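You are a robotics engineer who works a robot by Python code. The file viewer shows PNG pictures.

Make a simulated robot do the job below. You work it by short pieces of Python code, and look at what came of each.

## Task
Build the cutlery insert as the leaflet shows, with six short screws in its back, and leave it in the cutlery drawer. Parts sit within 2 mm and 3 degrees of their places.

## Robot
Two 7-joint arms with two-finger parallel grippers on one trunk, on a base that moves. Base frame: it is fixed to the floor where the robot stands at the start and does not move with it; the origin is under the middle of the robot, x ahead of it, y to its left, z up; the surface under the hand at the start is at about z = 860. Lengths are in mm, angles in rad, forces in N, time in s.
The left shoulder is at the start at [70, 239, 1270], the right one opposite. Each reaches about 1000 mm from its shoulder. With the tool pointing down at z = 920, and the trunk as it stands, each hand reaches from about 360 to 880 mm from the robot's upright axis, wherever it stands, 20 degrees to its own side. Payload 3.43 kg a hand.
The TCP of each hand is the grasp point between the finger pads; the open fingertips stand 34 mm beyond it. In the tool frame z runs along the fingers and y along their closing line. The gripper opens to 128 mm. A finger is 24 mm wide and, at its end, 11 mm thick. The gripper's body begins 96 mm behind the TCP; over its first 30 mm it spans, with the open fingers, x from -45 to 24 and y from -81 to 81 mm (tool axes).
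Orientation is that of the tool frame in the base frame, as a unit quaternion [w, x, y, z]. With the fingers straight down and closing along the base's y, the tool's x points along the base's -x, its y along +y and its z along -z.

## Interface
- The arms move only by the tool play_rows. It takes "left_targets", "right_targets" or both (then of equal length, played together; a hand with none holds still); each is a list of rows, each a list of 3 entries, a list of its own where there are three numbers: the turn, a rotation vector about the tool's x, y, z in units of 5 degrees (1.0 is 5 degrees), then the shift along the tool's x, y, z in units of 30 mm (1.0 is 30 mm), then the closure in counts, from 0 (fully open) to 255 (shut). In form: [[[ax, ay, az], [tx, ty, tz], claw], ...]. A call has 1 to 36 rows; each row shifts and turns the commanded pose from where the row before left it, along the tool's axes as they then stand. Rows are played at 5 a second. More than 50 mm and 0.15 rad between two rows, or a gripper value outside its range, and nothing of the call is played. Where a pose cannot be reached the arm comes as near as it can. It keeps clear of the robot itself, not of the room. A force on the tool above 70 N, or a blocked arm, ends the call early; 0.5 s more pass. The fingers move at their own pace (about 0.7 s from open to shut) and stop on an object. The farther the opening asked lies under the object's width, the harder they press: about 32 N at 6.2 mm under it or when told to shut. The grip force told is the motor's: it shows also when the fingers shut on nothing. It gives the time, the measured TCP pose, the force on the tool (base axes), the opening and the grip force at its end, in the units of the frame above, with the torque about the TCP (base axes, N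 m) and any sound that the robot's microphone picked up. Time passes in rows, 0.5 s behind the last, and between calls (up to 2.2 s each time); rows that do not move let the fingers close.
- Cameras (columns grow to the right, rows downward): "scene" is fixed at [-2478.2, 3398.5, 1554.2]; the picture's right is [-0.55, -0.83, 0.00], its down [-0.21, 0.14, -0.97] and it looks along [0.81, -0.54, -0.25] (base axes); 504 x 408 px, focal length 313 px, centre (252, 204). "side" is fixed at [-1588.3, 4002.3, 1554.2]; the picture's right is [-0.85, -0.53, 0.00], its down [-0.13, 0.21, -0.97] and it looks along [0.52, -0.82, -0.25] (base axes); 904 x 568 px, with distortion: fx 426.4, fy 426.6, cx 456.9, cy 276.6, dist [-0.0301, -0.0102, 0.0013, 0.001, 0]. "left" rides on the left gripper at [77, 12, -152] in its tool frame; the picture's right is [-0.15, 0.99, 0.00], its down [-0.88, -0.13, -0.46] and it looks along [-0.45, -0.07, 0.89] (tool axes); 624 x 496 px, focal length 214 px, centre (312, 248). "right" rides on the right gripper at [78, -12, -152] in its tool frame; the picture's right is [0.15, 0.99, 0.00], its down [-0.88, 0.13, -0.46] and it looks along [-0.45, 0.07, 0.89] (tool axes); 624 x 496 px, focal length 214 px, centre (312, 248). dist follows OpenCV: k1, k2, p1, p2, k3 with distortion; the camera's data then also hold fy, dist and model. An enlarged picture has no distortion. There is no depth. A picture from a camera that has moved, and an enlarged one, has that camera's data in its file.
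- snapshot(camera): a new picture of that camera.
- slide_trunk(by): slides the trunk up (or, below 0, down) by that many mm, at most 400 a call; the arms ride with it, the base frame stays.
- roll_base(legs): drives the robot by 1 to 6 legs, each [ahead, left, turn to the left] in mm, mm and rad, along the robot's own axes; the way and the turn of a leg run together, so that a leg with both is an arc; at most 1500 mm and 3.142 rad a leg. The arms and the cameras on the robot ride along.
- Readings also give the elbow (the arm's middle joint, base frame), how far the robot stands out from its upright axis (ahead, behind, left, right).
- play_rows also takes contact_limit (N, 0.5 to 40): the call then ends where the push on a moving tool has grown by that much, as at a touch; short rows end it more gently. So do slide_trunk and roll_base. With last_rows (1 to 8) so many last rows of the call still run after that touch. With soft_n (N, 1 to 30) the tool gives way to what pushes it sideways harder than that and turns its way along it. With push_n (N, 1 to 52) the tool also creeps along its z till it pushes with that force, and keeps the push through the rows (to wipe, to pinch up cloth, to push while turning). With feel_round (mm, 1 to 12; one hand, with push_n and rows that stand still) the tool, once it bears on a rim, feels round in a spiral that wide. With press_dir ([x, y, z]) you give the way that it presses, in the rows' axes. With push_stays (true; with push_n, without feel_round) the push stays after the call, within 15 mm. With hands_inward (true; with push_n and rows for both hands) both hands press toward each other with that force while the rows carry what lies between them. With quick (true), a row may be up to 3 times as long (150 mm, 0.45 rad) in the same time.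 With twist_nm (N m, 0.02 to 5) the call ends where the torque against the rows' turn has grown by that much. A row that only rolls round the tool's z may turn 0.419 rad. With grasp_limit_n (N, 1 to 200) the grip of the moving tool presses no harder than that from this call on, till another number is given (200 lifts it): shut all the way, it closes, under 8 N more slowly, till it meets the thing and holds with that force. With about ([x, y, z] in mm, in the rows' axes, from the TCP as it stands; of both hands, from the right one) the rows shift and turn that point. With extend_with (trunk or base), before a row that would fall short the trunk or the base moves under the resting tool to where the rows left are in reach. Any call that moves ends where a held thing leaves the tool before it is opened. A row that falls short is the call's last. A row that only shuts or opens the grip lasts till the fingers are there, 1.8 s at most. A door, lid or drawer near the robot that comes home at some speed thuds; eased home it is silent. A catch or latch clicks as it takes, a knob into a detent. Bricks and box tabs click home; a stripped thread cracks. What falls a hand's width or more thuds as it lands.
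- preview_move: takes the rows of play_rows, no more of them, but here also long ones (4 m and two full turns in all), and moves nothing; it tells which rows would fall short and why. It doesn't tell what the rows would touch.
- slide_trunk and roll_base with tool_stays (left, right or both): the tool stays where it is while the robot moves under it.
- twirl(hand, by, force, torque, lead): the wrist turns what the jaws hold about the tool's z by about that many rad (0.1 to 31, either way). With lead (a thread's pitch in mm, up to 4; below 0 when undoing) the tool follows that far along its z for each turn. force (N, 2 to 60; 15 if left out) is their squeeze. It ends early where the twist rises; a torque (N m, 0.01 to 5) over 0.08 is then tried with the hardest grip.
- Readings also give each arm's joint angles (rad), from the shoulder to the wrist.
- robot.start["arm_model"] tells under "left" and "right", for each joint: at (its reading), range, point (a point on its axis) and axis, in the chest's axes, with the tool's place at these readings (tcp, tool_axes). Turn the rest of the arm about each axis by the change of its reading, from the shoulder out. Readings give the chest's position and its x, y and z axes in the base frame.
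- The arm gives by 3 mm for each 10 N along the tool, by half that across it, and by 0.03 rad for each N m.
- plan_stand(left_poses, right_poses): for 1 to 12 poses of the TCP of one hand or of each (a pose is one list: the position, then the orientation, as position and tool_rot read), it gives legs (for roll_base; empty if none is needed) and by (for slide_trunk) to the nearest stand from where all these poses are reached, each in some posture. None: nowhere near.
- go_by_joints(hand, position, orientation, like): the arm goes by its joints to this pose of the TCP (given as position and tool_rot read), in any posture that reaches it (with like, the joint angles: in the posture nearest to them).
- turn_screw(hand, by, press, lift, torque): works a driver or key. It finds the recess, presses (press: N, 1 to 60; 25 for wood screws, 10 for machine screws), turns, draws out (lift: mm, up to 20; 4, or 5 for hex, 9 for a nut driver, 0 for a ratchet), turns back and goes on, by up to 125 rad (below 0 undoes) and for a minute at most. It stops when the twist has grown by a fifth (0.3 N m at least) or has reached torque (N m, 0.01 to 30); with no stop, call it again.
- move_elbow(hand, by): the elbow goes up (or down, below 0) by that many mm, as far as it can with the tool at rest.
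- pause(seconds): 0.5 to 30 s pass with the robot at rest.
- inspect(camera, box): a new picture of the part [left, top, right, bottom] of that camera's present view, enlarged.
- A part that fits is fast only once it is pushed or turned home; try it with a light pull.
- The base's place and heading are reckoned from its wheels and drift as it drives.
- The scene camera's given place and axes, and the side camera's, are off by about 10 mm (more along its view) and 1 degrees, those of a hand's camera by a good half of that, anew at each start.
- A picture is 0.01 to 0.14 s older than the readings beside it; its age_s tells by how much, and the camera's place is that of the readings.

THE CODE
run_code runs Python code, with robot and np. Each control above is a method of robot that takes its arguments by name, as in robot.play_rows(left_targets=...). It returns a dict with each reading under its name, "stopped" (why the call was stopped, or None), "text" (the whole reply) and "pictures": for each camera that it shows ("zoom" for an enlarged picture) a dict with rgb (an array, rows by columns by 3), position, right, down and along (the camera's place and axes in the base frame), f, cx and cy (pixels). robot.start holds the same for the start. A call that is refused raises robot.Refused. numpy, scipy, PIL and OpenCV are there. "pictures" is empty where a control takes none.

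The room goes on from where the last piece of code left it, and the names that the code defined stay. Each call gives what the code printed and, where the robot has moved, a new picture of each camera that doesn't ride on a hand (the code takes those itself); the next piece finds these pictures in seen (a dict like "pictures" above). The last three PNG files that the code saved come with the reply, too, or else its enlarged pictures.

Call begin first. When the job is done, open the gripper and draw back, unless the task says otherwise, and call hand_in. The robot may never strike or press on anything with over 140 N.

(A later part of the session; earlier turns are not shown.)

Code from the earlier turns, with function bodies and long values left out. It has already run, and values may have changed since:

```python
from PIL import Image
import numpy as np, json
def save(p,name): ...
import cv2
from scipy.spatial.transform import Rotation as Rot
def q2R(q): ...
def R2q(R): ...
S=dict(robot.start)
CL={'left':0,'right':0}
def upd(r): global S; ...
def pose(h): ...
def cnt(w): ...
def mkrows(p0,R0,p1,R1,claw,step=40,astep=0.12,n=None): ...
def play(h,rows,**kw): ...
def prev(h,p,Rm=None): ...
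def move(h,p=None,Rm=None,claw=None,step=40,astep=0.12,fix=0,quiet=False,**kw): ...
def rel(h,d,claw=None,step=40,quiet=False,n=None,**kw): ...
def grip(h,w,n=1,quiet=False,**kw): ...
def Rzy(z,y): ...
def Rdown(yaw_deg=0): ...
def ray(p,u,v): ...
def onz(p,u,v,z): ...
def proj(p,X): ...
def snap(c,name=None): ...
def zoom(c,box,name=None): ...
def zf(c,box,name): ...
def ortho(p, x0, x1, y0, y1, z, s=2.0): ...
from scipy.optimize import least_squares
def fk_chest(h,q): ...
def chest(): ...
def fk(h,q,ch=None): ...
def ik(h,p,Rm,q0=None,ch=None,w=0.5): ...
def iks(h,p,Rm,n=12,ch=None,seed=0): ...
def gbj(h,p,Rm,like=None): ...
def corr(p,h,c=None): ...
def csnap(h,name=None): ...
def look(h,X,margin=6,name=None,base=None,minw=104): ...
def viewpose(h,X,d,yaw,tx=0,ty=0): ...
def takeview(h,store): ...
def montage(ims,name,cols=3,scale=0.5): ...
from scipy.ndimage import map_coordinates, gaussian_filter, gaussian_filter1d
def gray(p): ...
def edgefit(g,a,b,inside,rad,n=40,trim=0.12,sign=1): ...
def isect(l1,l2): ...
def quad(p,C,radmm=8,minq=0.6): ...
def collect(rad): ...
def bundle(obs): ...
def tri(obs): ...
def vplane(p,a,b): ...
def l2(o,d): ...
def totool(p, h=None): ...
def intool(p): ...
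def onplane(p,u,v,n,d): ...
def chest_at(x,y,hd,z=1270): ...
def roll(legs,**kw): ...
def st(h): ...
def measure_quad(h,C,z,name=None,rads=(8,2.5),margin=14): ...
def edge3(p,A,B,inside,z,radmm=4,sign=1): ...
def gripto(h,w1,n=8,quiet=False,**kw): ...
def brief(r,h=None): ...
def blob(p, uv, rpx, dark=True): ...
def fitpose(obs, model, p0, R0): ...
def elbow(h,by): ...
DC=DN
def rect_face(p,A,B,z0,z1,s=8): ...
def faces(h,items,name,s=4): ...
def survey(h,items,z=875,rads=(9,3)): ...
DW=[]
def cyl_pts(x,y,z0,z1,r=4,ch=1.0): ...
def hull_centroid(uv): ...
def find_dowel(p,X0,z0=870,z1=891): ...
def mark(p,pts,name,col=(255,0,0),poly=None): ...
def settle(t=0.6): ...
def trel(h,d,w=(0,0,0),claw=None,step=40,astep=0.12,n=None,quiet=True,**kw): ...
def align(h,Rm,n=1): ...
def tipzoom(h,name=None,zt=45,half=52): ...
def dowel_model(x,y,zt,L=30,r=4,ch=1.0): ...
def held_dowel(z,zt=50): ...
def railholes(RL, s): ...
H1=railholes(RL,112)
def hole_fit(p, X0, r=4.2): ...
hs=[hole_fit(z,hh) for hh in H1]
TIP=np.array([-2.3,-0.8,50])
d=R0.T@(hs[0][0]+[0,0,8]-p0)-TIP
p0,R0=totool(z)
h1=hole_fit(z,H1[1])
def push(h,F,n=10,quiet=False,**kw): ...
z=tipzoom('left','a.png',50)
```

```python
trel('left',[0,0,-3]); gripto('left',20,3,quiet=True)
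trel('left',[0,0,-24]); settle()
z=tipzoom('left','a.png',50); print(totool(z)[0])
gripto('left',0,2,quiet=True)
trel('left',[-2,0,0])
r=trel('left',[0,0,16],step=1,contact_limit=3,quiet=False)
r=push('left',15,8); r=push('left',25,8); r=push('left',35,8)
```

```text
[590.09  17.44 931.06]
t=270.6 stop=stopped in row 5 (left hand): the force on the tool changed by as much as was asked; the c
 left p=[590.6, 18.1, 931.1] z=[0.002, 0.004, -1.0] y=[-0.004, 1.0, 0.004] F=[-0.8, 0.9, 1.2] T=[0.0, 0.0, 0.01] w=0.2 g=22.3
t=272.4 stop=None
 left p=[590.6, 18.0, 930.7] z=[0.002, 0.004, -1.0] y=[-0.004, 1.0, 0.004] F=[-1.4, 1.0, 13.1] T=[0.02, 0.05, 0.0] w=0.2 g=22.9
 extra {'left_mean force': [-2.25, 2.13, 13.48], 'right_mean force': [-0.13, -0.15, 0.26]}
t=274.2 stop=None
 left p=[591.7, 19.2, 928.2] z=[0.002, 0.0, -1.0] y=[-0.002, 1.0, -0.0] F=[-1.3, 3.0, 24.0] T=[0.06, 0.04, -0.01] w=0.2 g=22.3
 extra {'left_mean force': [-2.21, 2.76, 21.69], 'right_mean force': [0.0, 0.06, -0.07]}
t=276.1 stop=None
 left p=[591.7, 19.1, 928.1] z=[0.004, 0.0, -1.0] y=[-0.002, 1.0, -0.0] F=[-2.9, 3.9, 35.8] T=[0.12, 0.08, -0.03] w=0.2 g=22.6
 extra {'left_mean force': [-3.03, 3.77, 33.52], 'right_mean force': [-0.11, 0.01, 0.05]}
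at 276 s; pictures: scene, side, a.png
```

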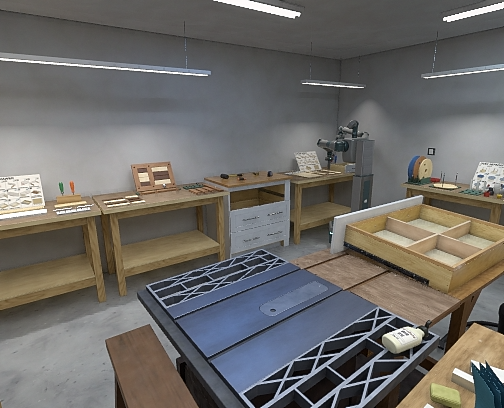

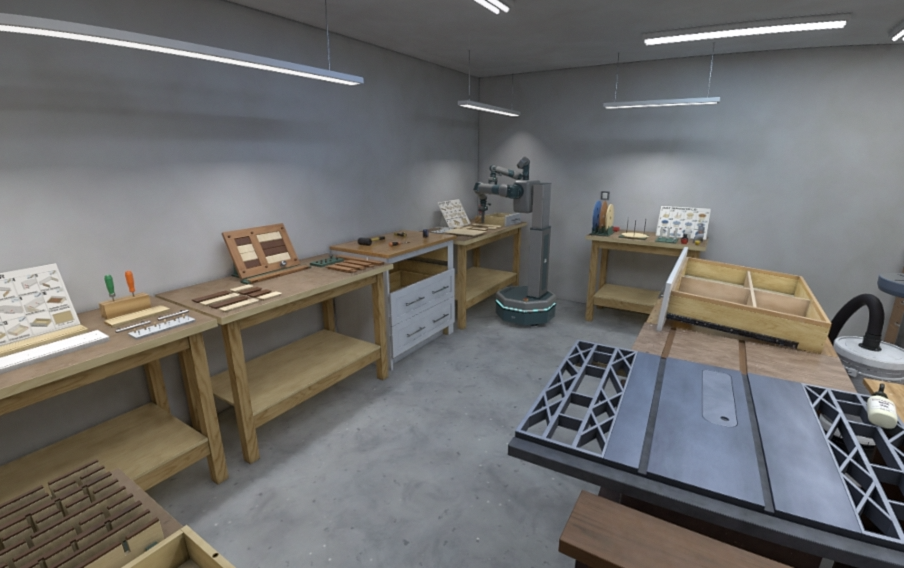

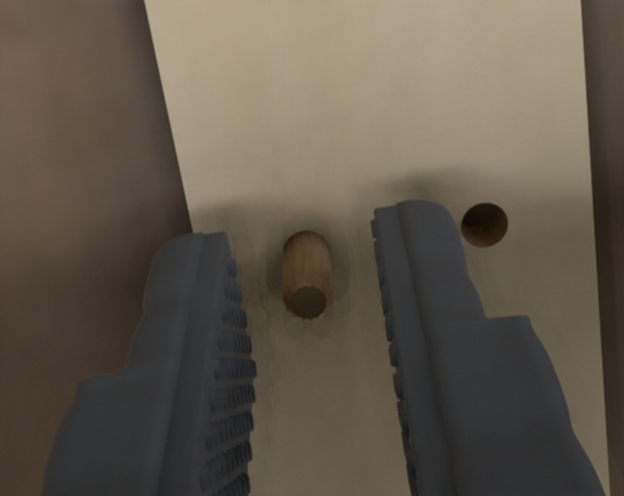

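```python
def zt_(h): return S[h+'_position'][2]
def pick_dowel(i,h='left',yaw=0):
    d0=DW[i]; Rm=Rdown(yaw)
    move(h,[d0[0]-20,d0[1],1000],Rm,claw=cnt(24),quiet=True)
    move(h,[d0[0],d0[1],940],Rm,quiet=True,fix=1); settle()
    z=look(h,[[d0[0],d0[1],880]],4); xy,a=find_dowel(z,d0); p0,R0=totool(z)
    assert 0.75<a<1.15 and np.linalg.norm(xy-d0[:2])<8,(xy,a)
    w=Rot.from_matrix(R0.T@Rm).as_rotvec()*0.7
    trel(h,R0.T@(np.r_[xy,910.5]-p0)+[0.5,0.5,0],w,step=10); settle()
    for it in range(3):
        z=look(h,[[d0[0],d0[1],880]],4); xy,a=find_dowel(z,np.r_[xy,0]); p0,R0=totool(z); e=R0.T@(np.r_[xy,880]-p0)-[-0.5,-0.5,30]
        if abs(e[0])<1.5 and abs(e[1])<0.7 and abs(e[2])<1.5: break
        trel(h,e*0.8); settle()
    gripto(h,9,4,quiet=True); r=gripto(h,0,3,quiet=True)
    assert 5.5<r[h+'_width']<8,r[h+'_width']
    zs=[p0[2],r[h+'_position'][2]]
    r=trel(h,[0,0,-16],step=2.5,contact_limit=10); assert not r['stopped'],r['stopped']
    trel(h,[0,0,-30],step=10); settle()
    z=tipzoom(h); zt=float(np.mean(zs)-860); t=held_dowel(z,zt); t[0]+=0.4; t[1]=-0.8
    print('picked',i,'e',e,'tip',t,'w',r[h+'_width']); return t,z
def insert_dowel(Hx,tip,h='left',yaw=0,via=None):
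    Rm=Rdown(yaw); zf=Hx[2]
    move(h,[Hx[0],Hx[1],zf+tip[2]+22]-Rm@np.r_[tip[:2],0],Rm,quiet=True,fix=1); settle()
    for it in range(4):
        z=tipzoom(h,zt=60); p0,R0=totool(z); X,rr,ql=hole_fit(z,Hx)
        assert abs(rr-4)<0.4 and ql>0.5,(X,rr,ql)
        e=R0.T@(X+[0,0,18]-p0)-tip
        if np.abs(e[:2]).max()<0.45 and it>0: break
        trel(h,e*(1 if it==0 else 0.8),step=5); settle()
    print(' hole',X,round(rr,2),ql,'resid',e,'it',it)
    trel(h,[0,0,e[2]+14],step=4)
    r=trel(h,[0,0,14],step=0.8,contact_limit=4); settle()
    dep=zf+tip[2]-zt_(h); print(' touch depth',round(dep,1),S[h+'_force'])
    return dep,X
def seat_dowel(tip,zf,h='left'):
    r=push(h,14,10,quiet=True); dep=zf+tip[2]-zt_(h); print(' after 14 N depth',round(dep,1),r[h+'_force'])
    if dep<3.5: return False
    trel(h,[0,0,-0.3*r[h+'_force'][2]]); gripto(h,20,3,quiet=True)
    trel(h,[tip[0]+0.5,0,-(zf+30+34+1-zt_(h))],step=10); gripto(h,0,2,quiet=True)
    r=trel(h,[0,0,14],step=1,contact_limit=3); z0=zt_(h)
    push(h,22,6,quiet=True); r=push(h,32,8,quiet=True); print(' pressed: proud',round(z0-34-zf,1),'->',round(zt_(h)-34-zf,1),r[h+'_force'])
    trel(h,[0,0,-50],step=12)
    return True
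trel('left',[0,0,-60],step=12)
move('left',[620,200,1020],Rdown(0),quiet=True)
TIP,z=pick_dowel(1); save(z,'a.png')
move('left',[700,480,1020],Rdown(0),quiet=True)
move('left',[H1[1,0],H1[1,1]+60,1000],Rdown(0),quiet=True)
dep,X=insert_dowel(np.array([593.8,47,875]),TIP)
z=tipzoom('left','b.png',50)
```

```text
picked 1 e [-0.63  0.34  0.65] tip [-0.93 -0.8  49.48] w 6.3
 hole [591.4   46.53 875.  ] 3.94 0.75 resid [ 0.46  0.78 -1.1 ] it 3
 touch depth 3.0 [0.0, -0.5, -0.6]
at 313 s; pictures: scene, side, a.png, b.png
```

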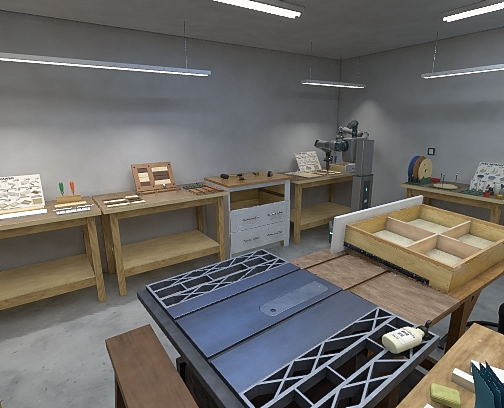

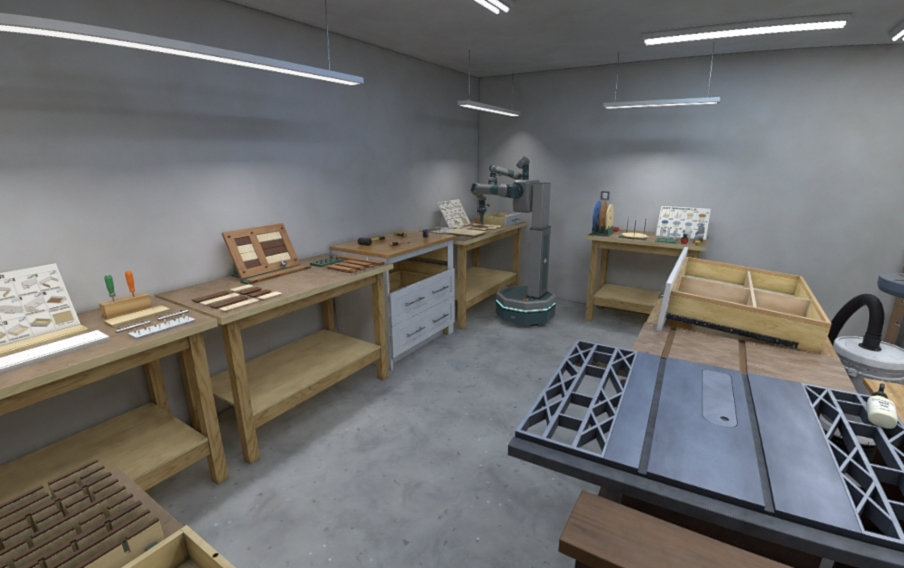

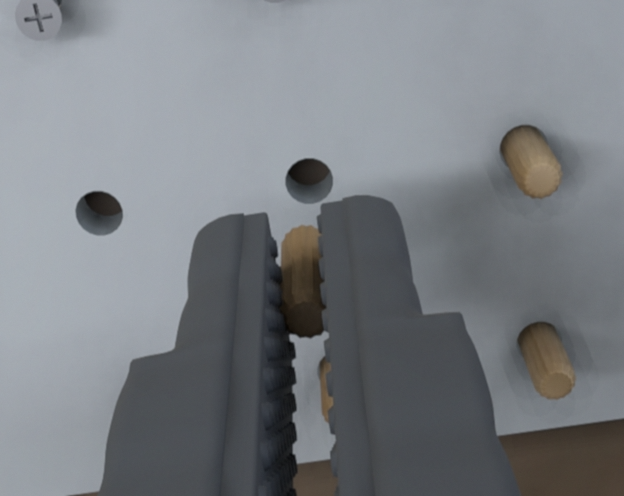

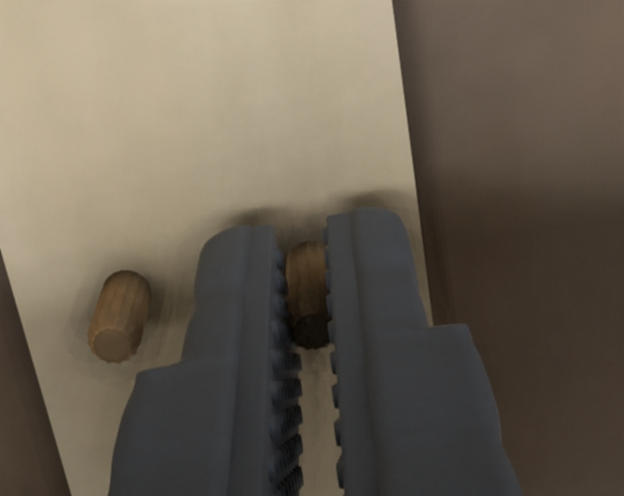

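```python
ok=seat_dowel(TIP,875); print(ok)
if ok:
    gripto('left',60,2,quiet=True); settle()
    z=look('left',[[592,16,885],[592,47,885]],8,'a.png')
```

```text
after 14 N depth 6.9 [0.7, 2.1, 15.1]
 pressed: proud 22.6 -> 19.6 [-4.0, 3.2, 31.9]
True
at 330 s; pictures: scene, side, a.png
```

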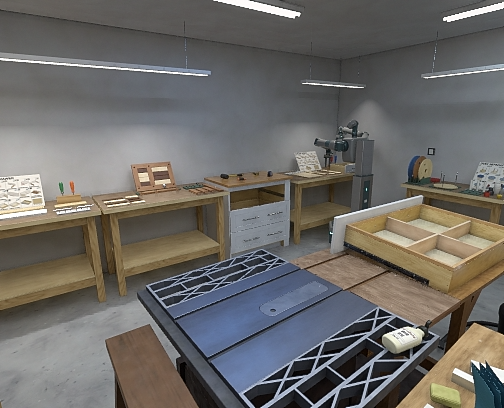

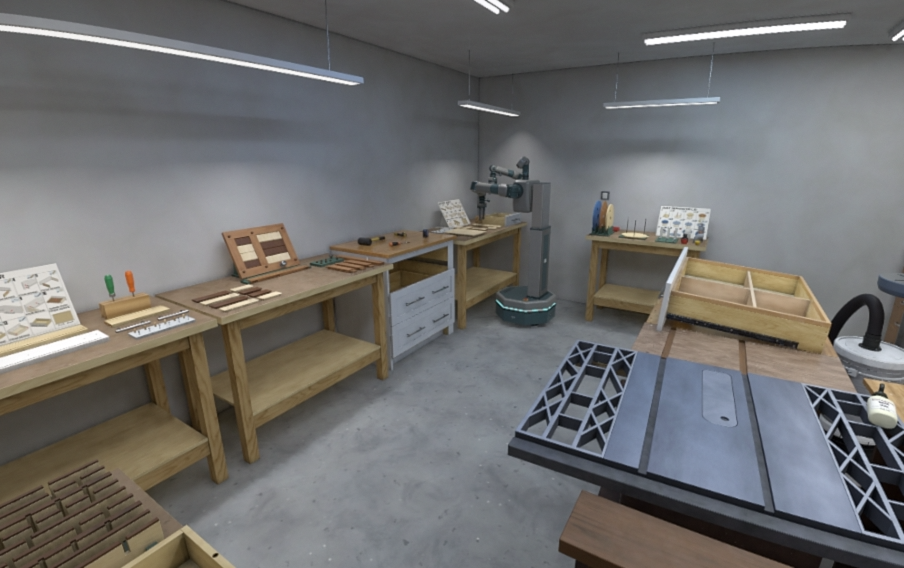

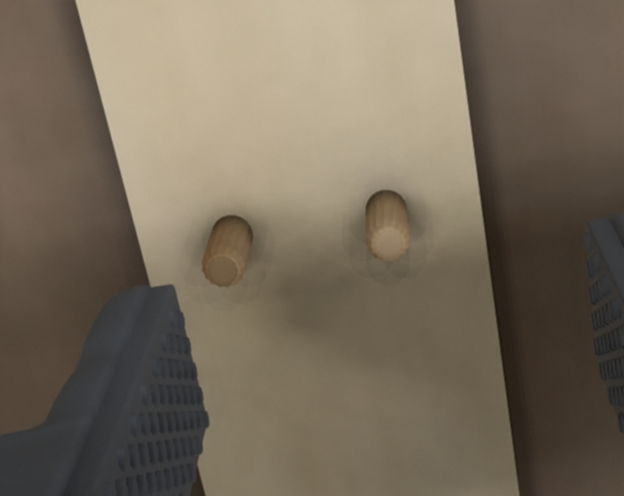

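```python
def frame_of(C,hole_end,pilot_side):
    # part frame: origin centre of the top face's hole end; a: from hole end to free end; b: toward pilot side; 
    m=lambda i:(C[i]+C[(i+1)%4])/2
    e=m(hole_end); f=m((hole_end+2)%4); a=(f-e); L=np.linalg.norm(a); a/=L
    b=np.cross([0,0,1],a); b*=np.sign(b@(m(pilot_side)-C.mean(0)))
    return e,a,b,L
for k in DC: DC[k]=DC[k]+[-5,-0.8,0]
e,a,b,Ld=frame_of(DC['L1'],0,1); print(e,a,b,Ld)
th=np.radians(35)
def tilt_grasp(e,a,b,s,th,ysign=1):
    zt=-a*np.sin(th)+np.array([0,0,-np.cos(th)]); Rm=Rzy(zt,b*ysign)
    tipc=e+a*s; tipc[2]=861+12*np.sin(th)
    return tipc-34*zt,Rm
pg,Rg=tilt_grasp(e,a,b,85,th); print(pg,Rg)
move('left',[560,200,1020],Rdown(0),claw=cnt(88),quiet=True)
print(prev('left',pg,Rg))
move('left',pg+[0,0,45],Rg,fix=1); st('left'); settle()
C,zr,ok=measure_quad('left',DC['L1'],875,'a.png',rads=(7,2.5)); print(C-DC['L1'],ok)
```

```text
[416.1  268.22 875.  ] [1.   0.04 0.  ] [-0.04  1.    0.  ] 153.481726825603
[520.5  272.83 895.73] [[-0.82 -0.04 -0.57]
 [-0.04  1.   -0.03]
 [ 0.57  0.   -0.82]]
every row is in reach
t=334.6 stop=None
 left p=[520.6, 272.4, 939.7] z=[-0.575, -0.029, -0.817] y=[-0.042, 0.999, -0.006] F=[-0.2, -0.1, -0.3] T=[0.02, 0.02, -0.01] w=88.0 g=0.0
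  q [1.552, 0.328, -1.918, 1.433, 2.154, -1.504, 1.021] elbow [479.0, 549.1, 1250.8] out [729.0, 299.0, 430.0, 647.0]
[[-0.21 -3.07  0.  ]
 [-0.33 -2.57  0.  ]
 [ 0.93 -1.98  0.  ]
 [ 1.47 -2.53  0.  ]] [True, True, True, True]
at 335 s; pictures: scene, side, a.png
```

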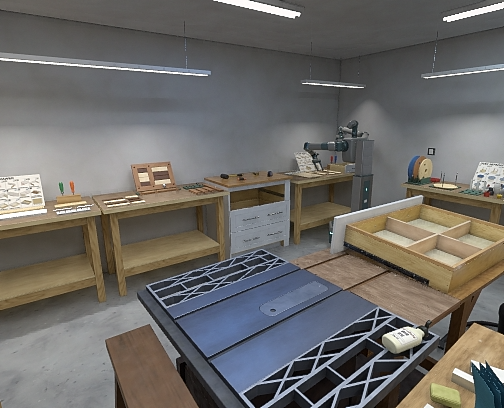

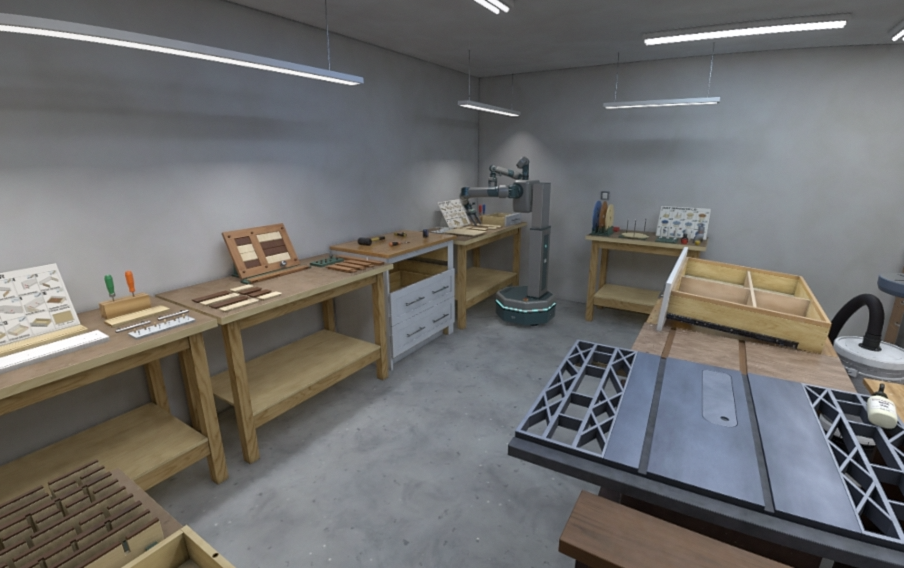

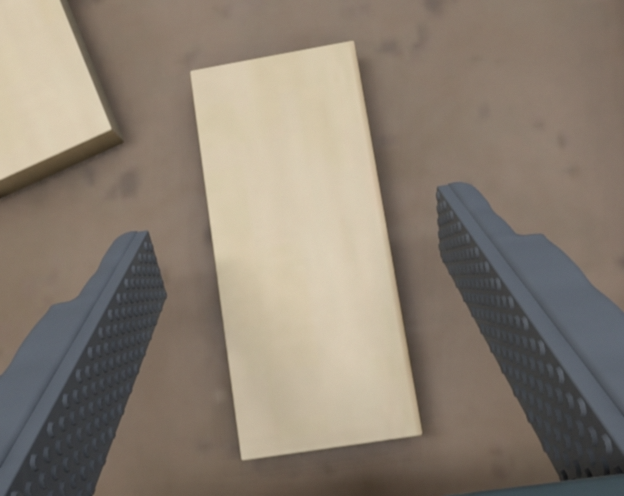

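```python
def wrel(h,d,**kw):
    return trel(h,pose(h)[1].T@np.array(d,float),**kw)
def goto_pic(h,p1,R1,pic=None,**kw):
    p0,R0=totool(pic or csnap(h))
    return trel(h,R0.T@(np.array(p1)-p0),Rot.from_matrix(R0.T@R1).as_rotvec(),**kw)
def part_in_tool(h,Ct,L,W=66.5,name=None):
    # Ct: guess of the seen face's corners in the tool frame: [hole-,hole+,free+,free-] along b
    b=csnap(h); p0,R0=totool(b); z=look(h,Ct@R0.T+p0,10,base=b); T=intool(z)
    for rad in(4,2):
        q=quad(T,Ct,rad,0.4)
        a=(Ct[2]+Ct[3]-Ct[0]-Ct[1]);a/=np.linalg.norm(a); bb=Ct[1]+Ct[2]-Ct[0]-Ct[3];bb-=a*(a@bb);bb/=np.linalg.norm(bb)
        Rp=np.column_stack([a,bb,np.cross(a,bb)]); model=np.array([[0,-W/2,0],[0,W/2,0],[L,W/2,0],[L,-W/2,0]])
        pp,Rp,res=fitpose([(T,c,i) for i,c in enumerate(q) if c is not None],model,(Ct[0]+Ct[1])/2,Rp)
        Ct=model@Rp.T+pp
    if name: mark(T,Ct,name)
    print(' in tool: end',pp,'a',np.round(Rp[:,0],4).tolist(),'b',np.round(Rp[:,1],4).tolist(),'res',np.abs(res).max().round(2),sum(c is not None for c in q))
    return Ct,pp,Rp
e,a,b,Ld=frame_of(C,0,1); pg,Rg=tilt_grasp(e,a,b,85,th)
goto_pic('left',pg+[0,0,6],Rg,zr,step=10)
r=wrel('left',[0,0,-10],step=0.8,contact_limit=3,quiet=False)
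wrel('left',[0,0,1.0]); gripto('left',65,6,quiet=True); gripto('left',50,2); settle()
p0,R0=totool(csnap('left'))
Cw=np.array([e-b*33.25,e+b*33.25,e+b*33.25+a*154,e-b*33.25+a*154]); Ct=(Cw-p0)@R0
print('expected end',(Ct[0]+Ct[1])/2,R0.T@a,R0.T@b)
Ct,pp,Rp=part_in_tool('left',Ct,154)
wrel('left',[0,0,60],step=10,quiet=False); settle()
Ct,pp,Rp=part_in_tool('left',Ct,154,name='a.png')
```

```text
t=339.7 stop=stopped in row 13 (left hand): the force on the tool changed by as much as was asked; the 
 left p=[520.4, 271.3, 894.4] z=[-0.572, -0.03, -0.82] y=[-0.051, 0.999, -0.001] F=[0.2, -0.4, -1.0] T=[-0.01, -0.01, 0.01] w=88.0 g=0.0
t=343.1 stop=None
 left p=[520.7, 269.9, 896.6] z=[-0.574, -0.024, -0.819] y=[-0.049, 0.999, 0.005] F=[0.2, 1.3, 0.0] T=[-0.01, 0.0, 0.03] w=65.7 g=31.0
 extra {'left_mean force': [-0.3, 0.12, 0.26], 'right_mean force': [-0.05, -0.25, 0.04]}
expected end [74.59  0.81 77.58] [-0.82  0.   -0.57] [-0.  1.  0.]
 in tool: end [74.02  0.39 75.29] a [-0.8186, -0.0102, -0.5743] b [-0.0165, 0.9998, 0.0059] res 0.04 4
t=345.5 stop=None
 left p=[522.2, 271.7, 957.9] z=[-0.574, -0.024, -0.819] y=[-0.049, 0.999, 0.005] F=[-1.4, -0.1, -0.7] T=[0.01, -0.05, 0.03] w=65.7 g=30.2
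 in tool: end [74.    0.38 75.13] a [-0.8221, -0.0109, -0.5692] b [-0.0161, 0.9999, 0.0042] res 0.03 4
at 346 s; pictures: scene, side, a.png
```

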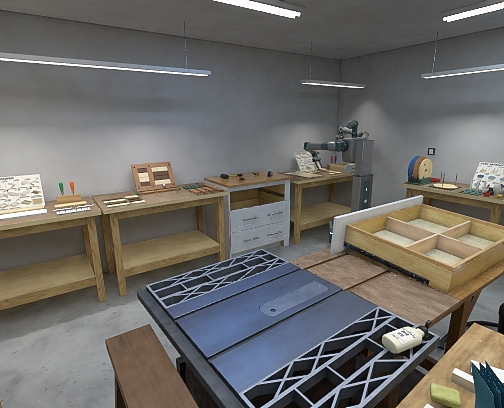

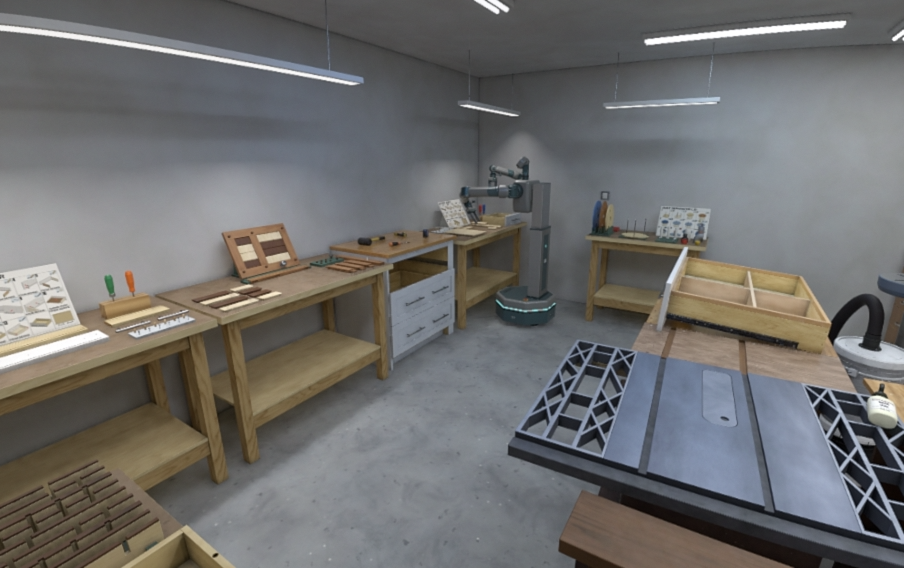

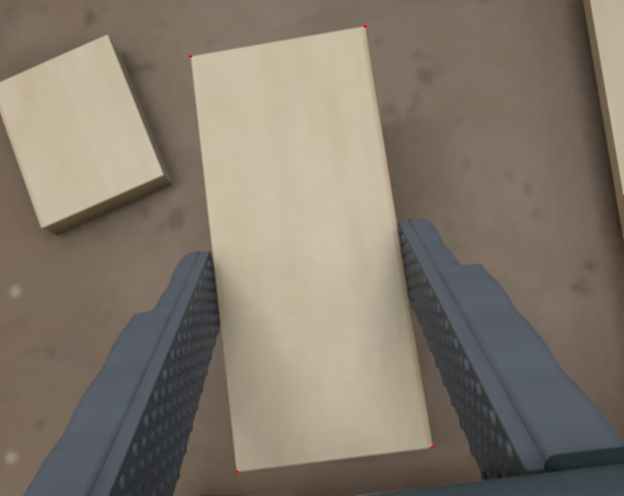

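```python
def tool_for_part(pp,Rp,Hc,a_w,b_w):
    Rw=np.column_stack([a_w,b_w,np.cross(a_w,b_w)]); Rt=Rw@Rp.T
    return np.array(Hc)-Rt@(pp-7.5*Rp[:,2]),Rt
bw=np.array([0.008,1,0]);bw/=np.linalg.norm(bw)
HC=np.array([592.5,31.6,895.])
pt,Rt=tool_for_part(pp,Rp,HC+[0,0,12],np.array([0,0,1.]),bw); print(pt,Rt)
wrel('left',[0,0,90],step=30)
print(prev('left',pt+[0,100,70],Rt))
move('left',pt+[0,100,70],Rt,step=30,astep=0.1); st('left')
print(prev('left',pt,Rt))
move('left',pt+[0,0,40],Rt,step=25,quiet=True); move('left',pt,Rt,step=10); st('left')
Ro=Rzy([0,0.55,-0.83],[1,0,0]); print(prev('right',[600,-190,1050],Ro))
```

```text
[ 565.35   32.31 1010.61] [[-0.57 -0.    0.82]
 [-0.01  1.   -0.  ]
 [-0.82 -0.01 -0.57]]
every row is in reach
t=352.0 stop=None
 left p=[563.0, 133.1, 1079.1] z=[0.822, -0.004, -0.57] y=[-0.004, 1.0, -0.013] F=[-0.1, 0.1, -1.4] T=[0.03, 0.03, 0.04] w=65.7 g=30.6
  q [1.967, -0.051, -2.089, 2.149, 0.834, -1.534, 2.381] elbow [460.5, 388.9, 1419.7] out [643.0, 299.0, 304.0, 647.0]
every row is in reach
t=355.0 stop=None
 left p=[563.9, 29.5, 1011.1] z=[0.825, -0.003, -0.566] y=[-0.001, 1.0, -0.007] F=[-0.5, 0.2, -1.0] T=[-0.02, 0.02, 0.0] w=65.7 g=31.2
  q [1.731, -0.248, -2.046, 1.841, 0.764, -1.607, 2.278] elbow [469.5, 308.1, 1316.0] out [643.0, 299.0, 309.0, 647.0]
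every row is in reach
at 355 s; pictures: scene, side
```

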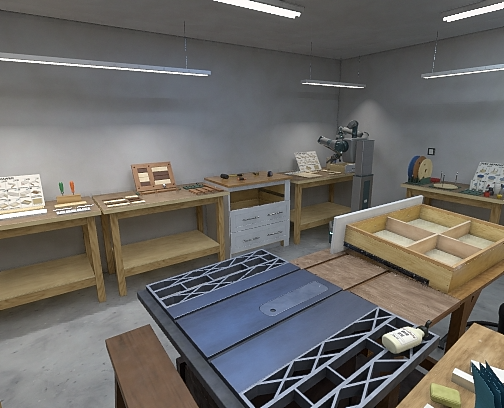

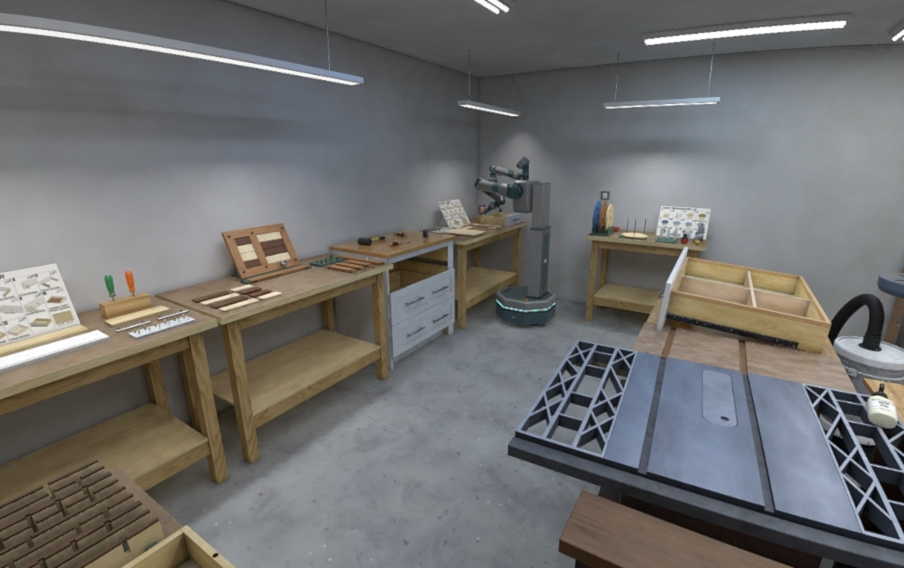

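```python
move('right',[600,-150,1150],Rzy([0,0.3,-0.95],[0.8,0.6,0]),quiet=True); st('right')
if S['stands out'][3]<690:
    move('right',[603,-170,1070],Ro,quiet=True); st('right')
settle()
zl=look('left',[[592,-5,875],[592,70,875],[592,30,925]],8,'a.png')
zo=look('right',[[592,0,875],[592,47,895],[592,0,960]],8,'b.png')
```

```text
q [1.759, 1.023, -1.548, 1.653, -1.213, 1.557, -1.532] elbow [312.3, -388.9, 1316.9] out [679.0, 299.0, 309.0, 665.0]
  q [1.576, 1.119, -1.581, 1.564, -1.035, 1.328, -1.197] elbow [279.5, -413.6, 1273.6] out [690.0, 299.0, 309.0, 684.0]
at 360 s; pictures: scene, side, a.png, b.png
```

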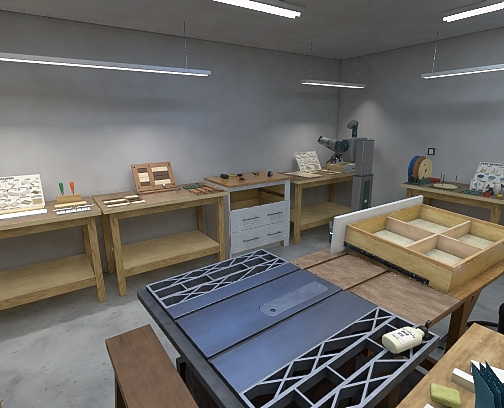

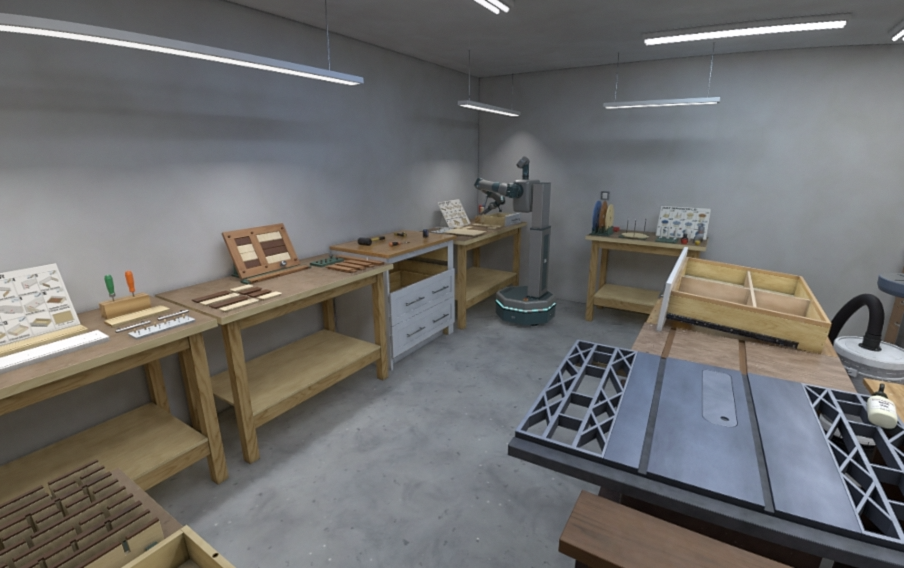

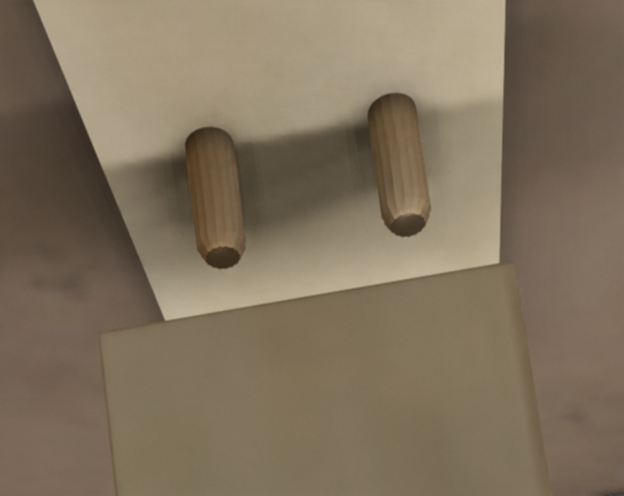

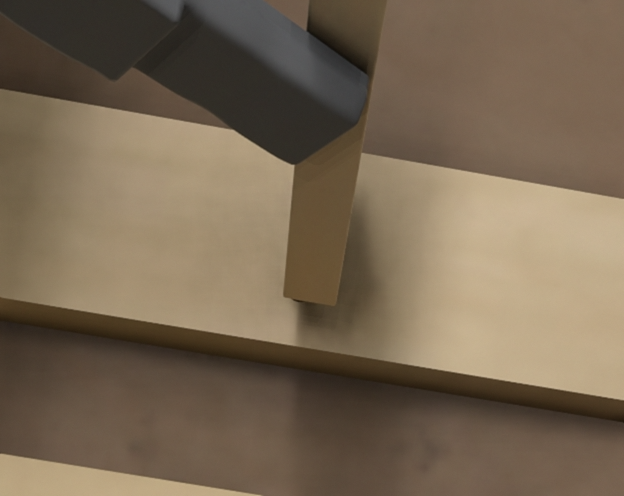

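```python
def dowel_masks(z,thr=0.075):
    im=cv2.GaussianBlur(z['rgb'],(0,0),1).astype(float); f=(im[...,0]-im[...,1])/(im[...,0]+im[...,1]+1)
    return f
f=dowel_masks(zl); Image.fromarray(np.clip(f*1500,0,255).astype(np.uint8)).save('a.png')
for uv,zz in [((222.5,257.5),895),((406,224.5),895),((207,127),875),((392,93),875)]: print(onz(zl,*uv,zz))
eA=edge3(zl,[560,-2,875],np.array([610,-2,875]),[590,30,875],875); eB=edge3(zl,[560,65,875],np.array([610,65,875]),[590,30,875],875); print(eA,eB)
p0,R0=totool(zl); print('part',p0+R0@(pp-7.5*Rp[:,2]),R0@Rp)
Ct,pp,Rp=part_in_tool('left',Ct,154)
print(onplane(zo,284,297,[0,1,0],-2),onplane(zo,336,305,[0,1,0],-2),onz(zo,300,302,875),zo['position'])
```

```text
[591.6   15.34 895.  ]
[591.94  45.74 895.  ]
[587.31  16.16 875.  ]
[587.74  46.55 875.  ]
(array([582.65,  -2.66, 875.  ]), array([ 1.  , -0.01,  0.  ]), np.float64(1.0)) (array([588.29,  64.7 , 875.  ]), array([ 1., -0.,  0.]), np.float64(0.7))
part [593.17  27.83 908.29] [[-0.    0.01 -1.  ]
 [-0.01  1.    0.01]
 [ 1.    0.01 -0.  ]]
 in tool: end [69.7  -0.31 77.67] a [-0.8319, -0.0108, -0.5548] b [-0.0156, 0.9999, 0.0038] res 0.0 2
[585.93  -2.   903.37] [600.82  -2.   903.43] [590.44  12.44 875.  ] [ 592.51 -187.05 1247.76]
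at 360 s; pictures: a.png
```

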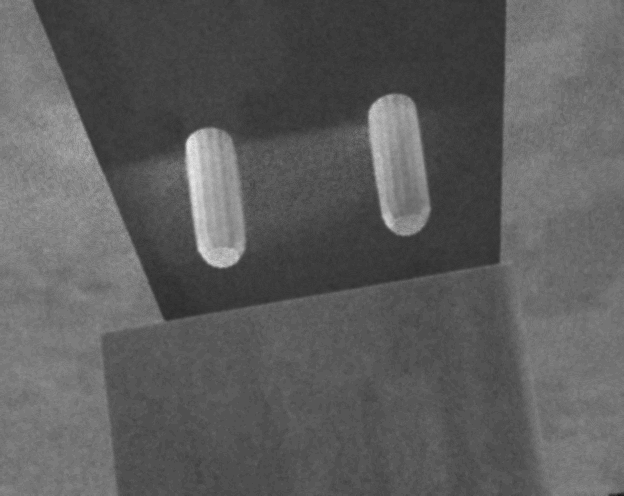

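```python
def mkCt(pp,Rp,L,W=66.5): return np.array([[0,-W/2,0],[0,W/2,0],[L,W/2,0],[L,-W/2,0]])@Rp.T+pp
a_=np.array([-0.8221,-0.0109,-0.5692]);b_=np.array([-0.0161,0.9999,0.0042]);Rp=Rzy(np.cross(a_,b_),b_);pp=np.array([74.,0.38,75.13]);Ct=mkCt(pp,Rp,154)
print(proj(intool(zl),Ct[:2]))
def fit_dowels(z,mid,zf,yaw0=0.0,hgt=20):
    f=dowel_masks(z); out=[]
    for s in(-1,1):
        X0=np.array(mid[:2])+s*15.2*np.array([-np.sin(yaw0),np.cos(yaw0)])
        uv=proj(z,cyl_pts(*X0,zf,zf+hgt,ch=1.5)); c0,a0,hu=hull_centroid(uv)
        g=cv2.GaussianBlur(f,(0,0),1.0); bg=np.percentile(g[int(c0[1])-60:int(c0[1])+60,int(c0[0])-70:int(c0[0])+70],30)
        m=(g>bg+0.035).astype(np.uint8); m=cv2.morphologyEx(m,cv2.MORPH_OPEN,np.ones((5,5)))
        n,lab,stt,cen=cv2.connectedComponentsWithStats(m)
        cand=[i for i in range(1,n) if 0.6*a0<stt[i,4]<1.4*a0]; i=min(cand,key=lambda i:np.linalg.norm(cen[i]-c0))
        so=least_squares(lambda x:hull_centroid(proj(z,cyl_pts(x[0],x[1],zf,zf+hgt,ch=1.5)))[0]-cen[i]-.5,X0,diff_step=1e-3)
        out.append(so.x); 
    return np.array(out)
def div_error(h,z,pp,Rp,mid,zf,yaw0=0.0):
    D=fit_dowels(z,mid,zf,yaw0); p0,R0=totool(z); P=p0+R0@(pp-7.5*Rp[:,2]); Rw=R0@Rp
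    m=D.mean(0); t=D[1]-D[0]; sp=np.linalg.norm(t)
    print(' dowels',D.ravel(),'sp',round(sp,2),'part',P,'err',m-P[:2],'yaw dowels',np.degrees(np.arctan2(-t[0],t[1])).round(2),'part',np.degrees(np.arctan2(-Rw[0,1],Rw[1,1])).round(2),'a',np.round(Rw[:,0],3).tolist())
    return m,P,t/sp,Rw
m,P,t,Rw=div_error('left',zl,pp,Rp,[591.7,31],875)
pt,Rt=tool_for_part(pp,Rp,np.r_[m+[-0.5,0],902],np.array([0,0,1.]),np.array([0.01,1,0]))
goto_pic('left',pt,Rt,zl,step=3); settle()
zl=look('left',[[592,-5,875],[592,70,875],[592,30,925]],8,'a.png'); zo=look('right',[[592,0,875],[592,47,895],[592,0,960]],8,'b.png')
m,P,t,Rw=div_error('left',zl,pp,Rp,[591.7,31],875)
```

```text
[[ 97.12 331.7 ]
 [513.66 259.78]]
 dowels [591.51  15.36 591.11  45.93] sp 30.57 part [593.17  27.83 908.29] err [-1.86  2.82] yaw dowels 0.74 part -0.58 a [-0.004, -0.006, 1.0]
 dowels [590.66  17.17 590.93  47.65] sp 30.49 part [590.49  32.95 901.61] err [ 0.31 -0.54] yaw dowels -0.51 part -0.02 a [0.002, 0.001, 1.0]
at 362 s; pictures: scene, side, a.png, b.png
```

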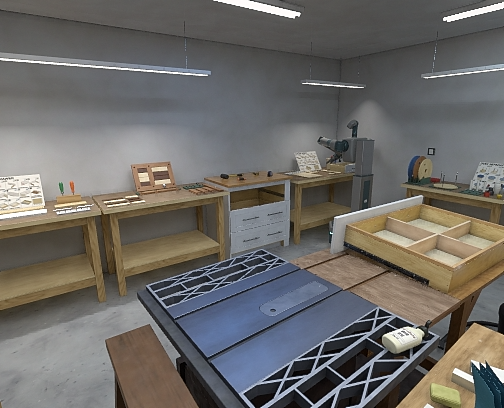

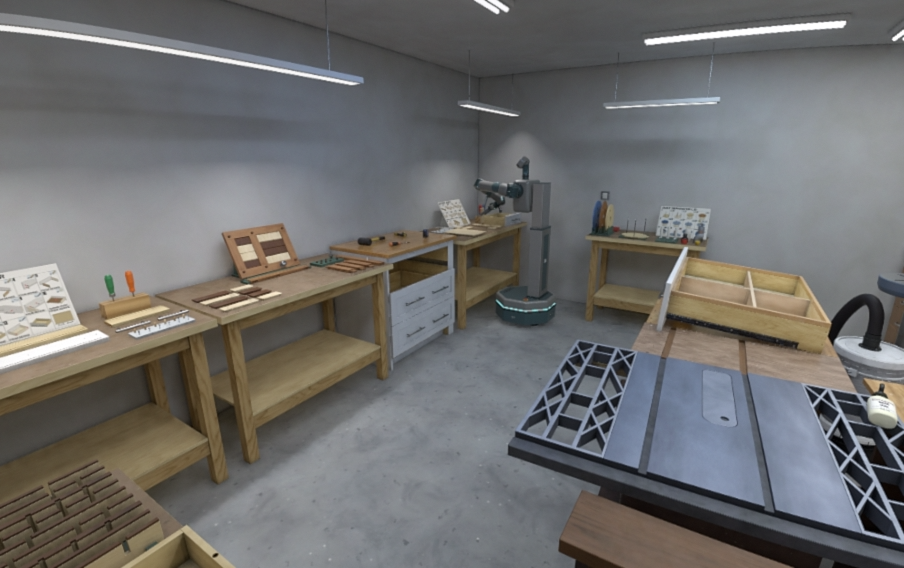

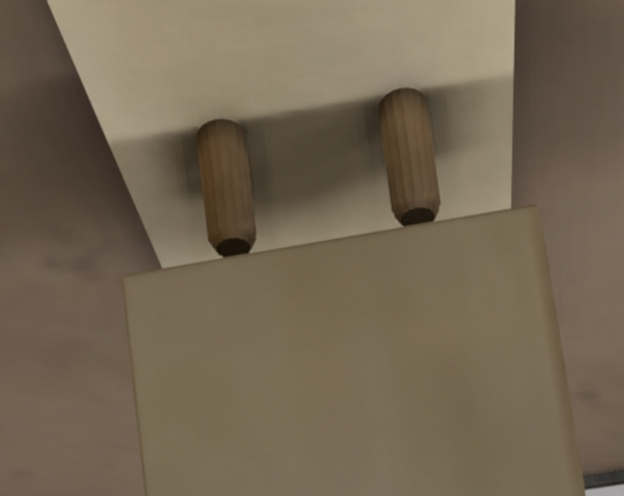

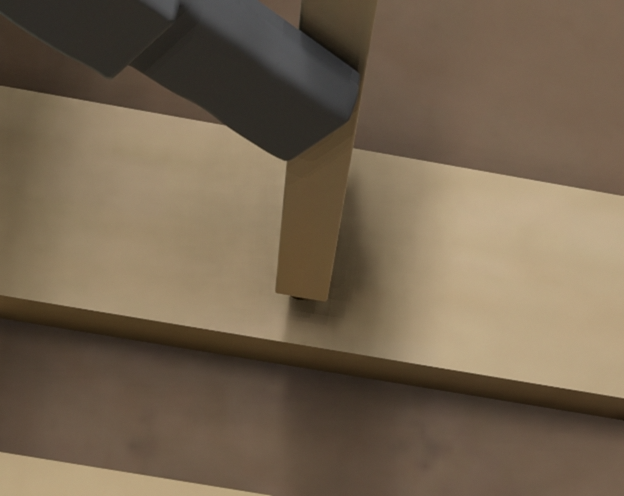

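```python
def partz(h,pp,Rp):
    p0,R0=pose(h); return (p0+R0@(pp-7.5*Rp[:,2]))
wrel('left',[-0.3,-0.3,-3],step=1.5)
r=wrel('left',[0,0,-14],step=0.7,contact_limit=4,quiet=False); settle(); print(partz('left',pp,Rp))
zl=look('left',[[592,-5,875],[592,70,875],[592,30,925]],8,'a.png'); zo=look('right',[[592,0,875],[592,47,895],[592,0,960]],8,'b.png')
```

```text
t=365.9 stop=stopped in row 12 (left hand): the force on the tool changed by as much as was asked; the 
 left p=[561.5, 32.7, 996.5] z=[0.821, 0.005, -0.571] y=[-0.011, 1.0, -0.008] F=[0.0, -0.6, 2.1] T=[0.04, 0.11, 0.01] w=65.7 g=31.0
[588.43  32.43 892.83]
at 366 s; pictures: scene, side, a.png, b.png
```

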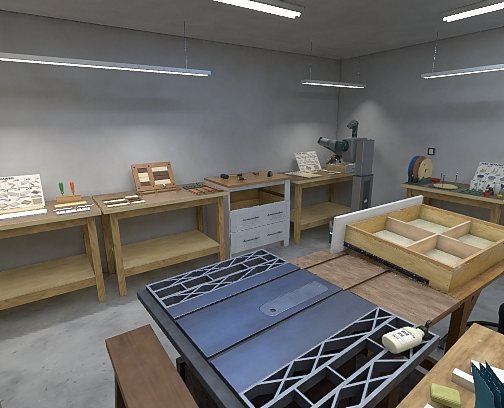

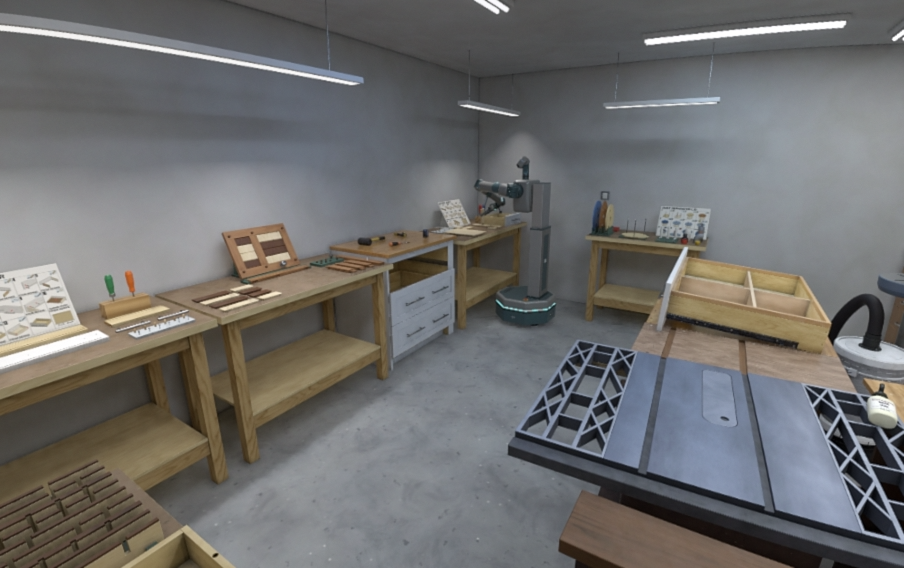

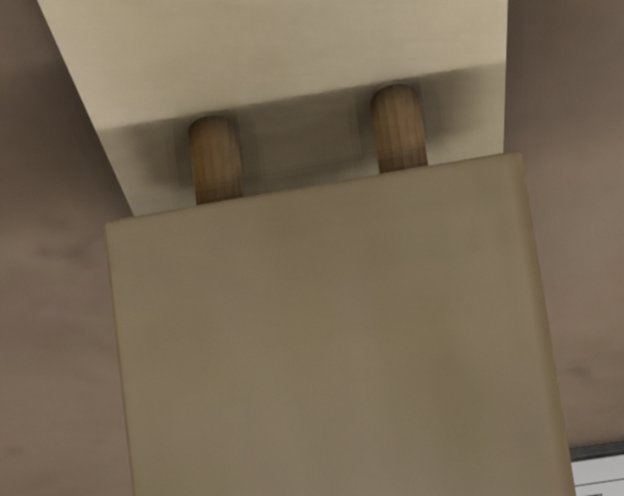

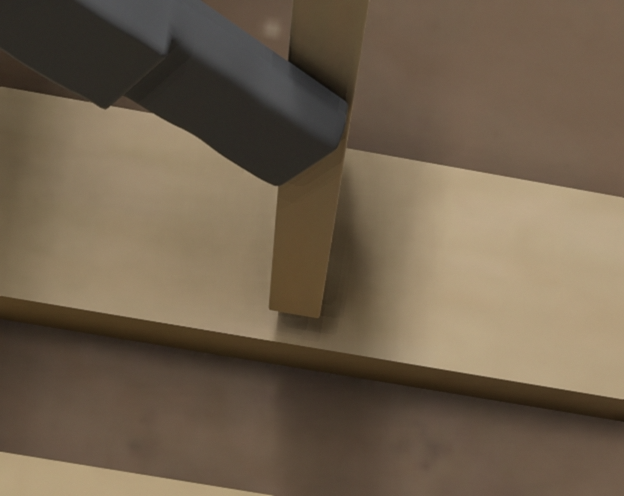

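```python
def down(h): return [float(x) for x in pose(h)[1].T@np.array([0,0,-1.])]
r=push('left',10,8,press_dir=down('left')); print(partz('left',pp,Rp))
r=push('left',16,8,press_dir=down('left')); print(partz('left',pp,Rp))
zl=look('left',[[592,-5,875],[592,70,875],[592,30,925]],8,'a.png'); zo=look('right',[[592,0,875],[592,47,895],[592,0,960]],8,'b.png')
print(proj(intool(zl),Ct[:2]))
```

```text
t=368.3 stop=None
 left p=[561.0, 31.7, 994.1] z=[0.823, 0.002, -0.567] y=[-0.009, 1.0, -0.009] F=[-2.0, -0.9, 10.0] T=[0.06, 0.09, -0.01] w=65.7 g=30.9
 extra {'left_mean force': [-1.24, -1.33, 6.36], 'right_mean force': [-0.05, -0.14, 0.07]}
[588.39  31.28 890.56]
t=370.1 stop=None
 left p=[562.0, 32.4, 993.1] z=[0.829, 0.004, -0.56] y=[-0.01, 1.0, -0.007] F=[-0.3, -1.8, 14.6] T=[0.14, -0.14, 0.03] w=65.7 g=30.7
 extra {'left_mean force': [-1.07, -1.05, 12.6], 'right_mean force': [-0.14, -0.05, 0.23]}
[590.31  32.19 889.8 ]
[[109.02 218.2 ]
 [525.56 146.28]]
at 370 s; pictures: scene, side, a.png, b.png
```

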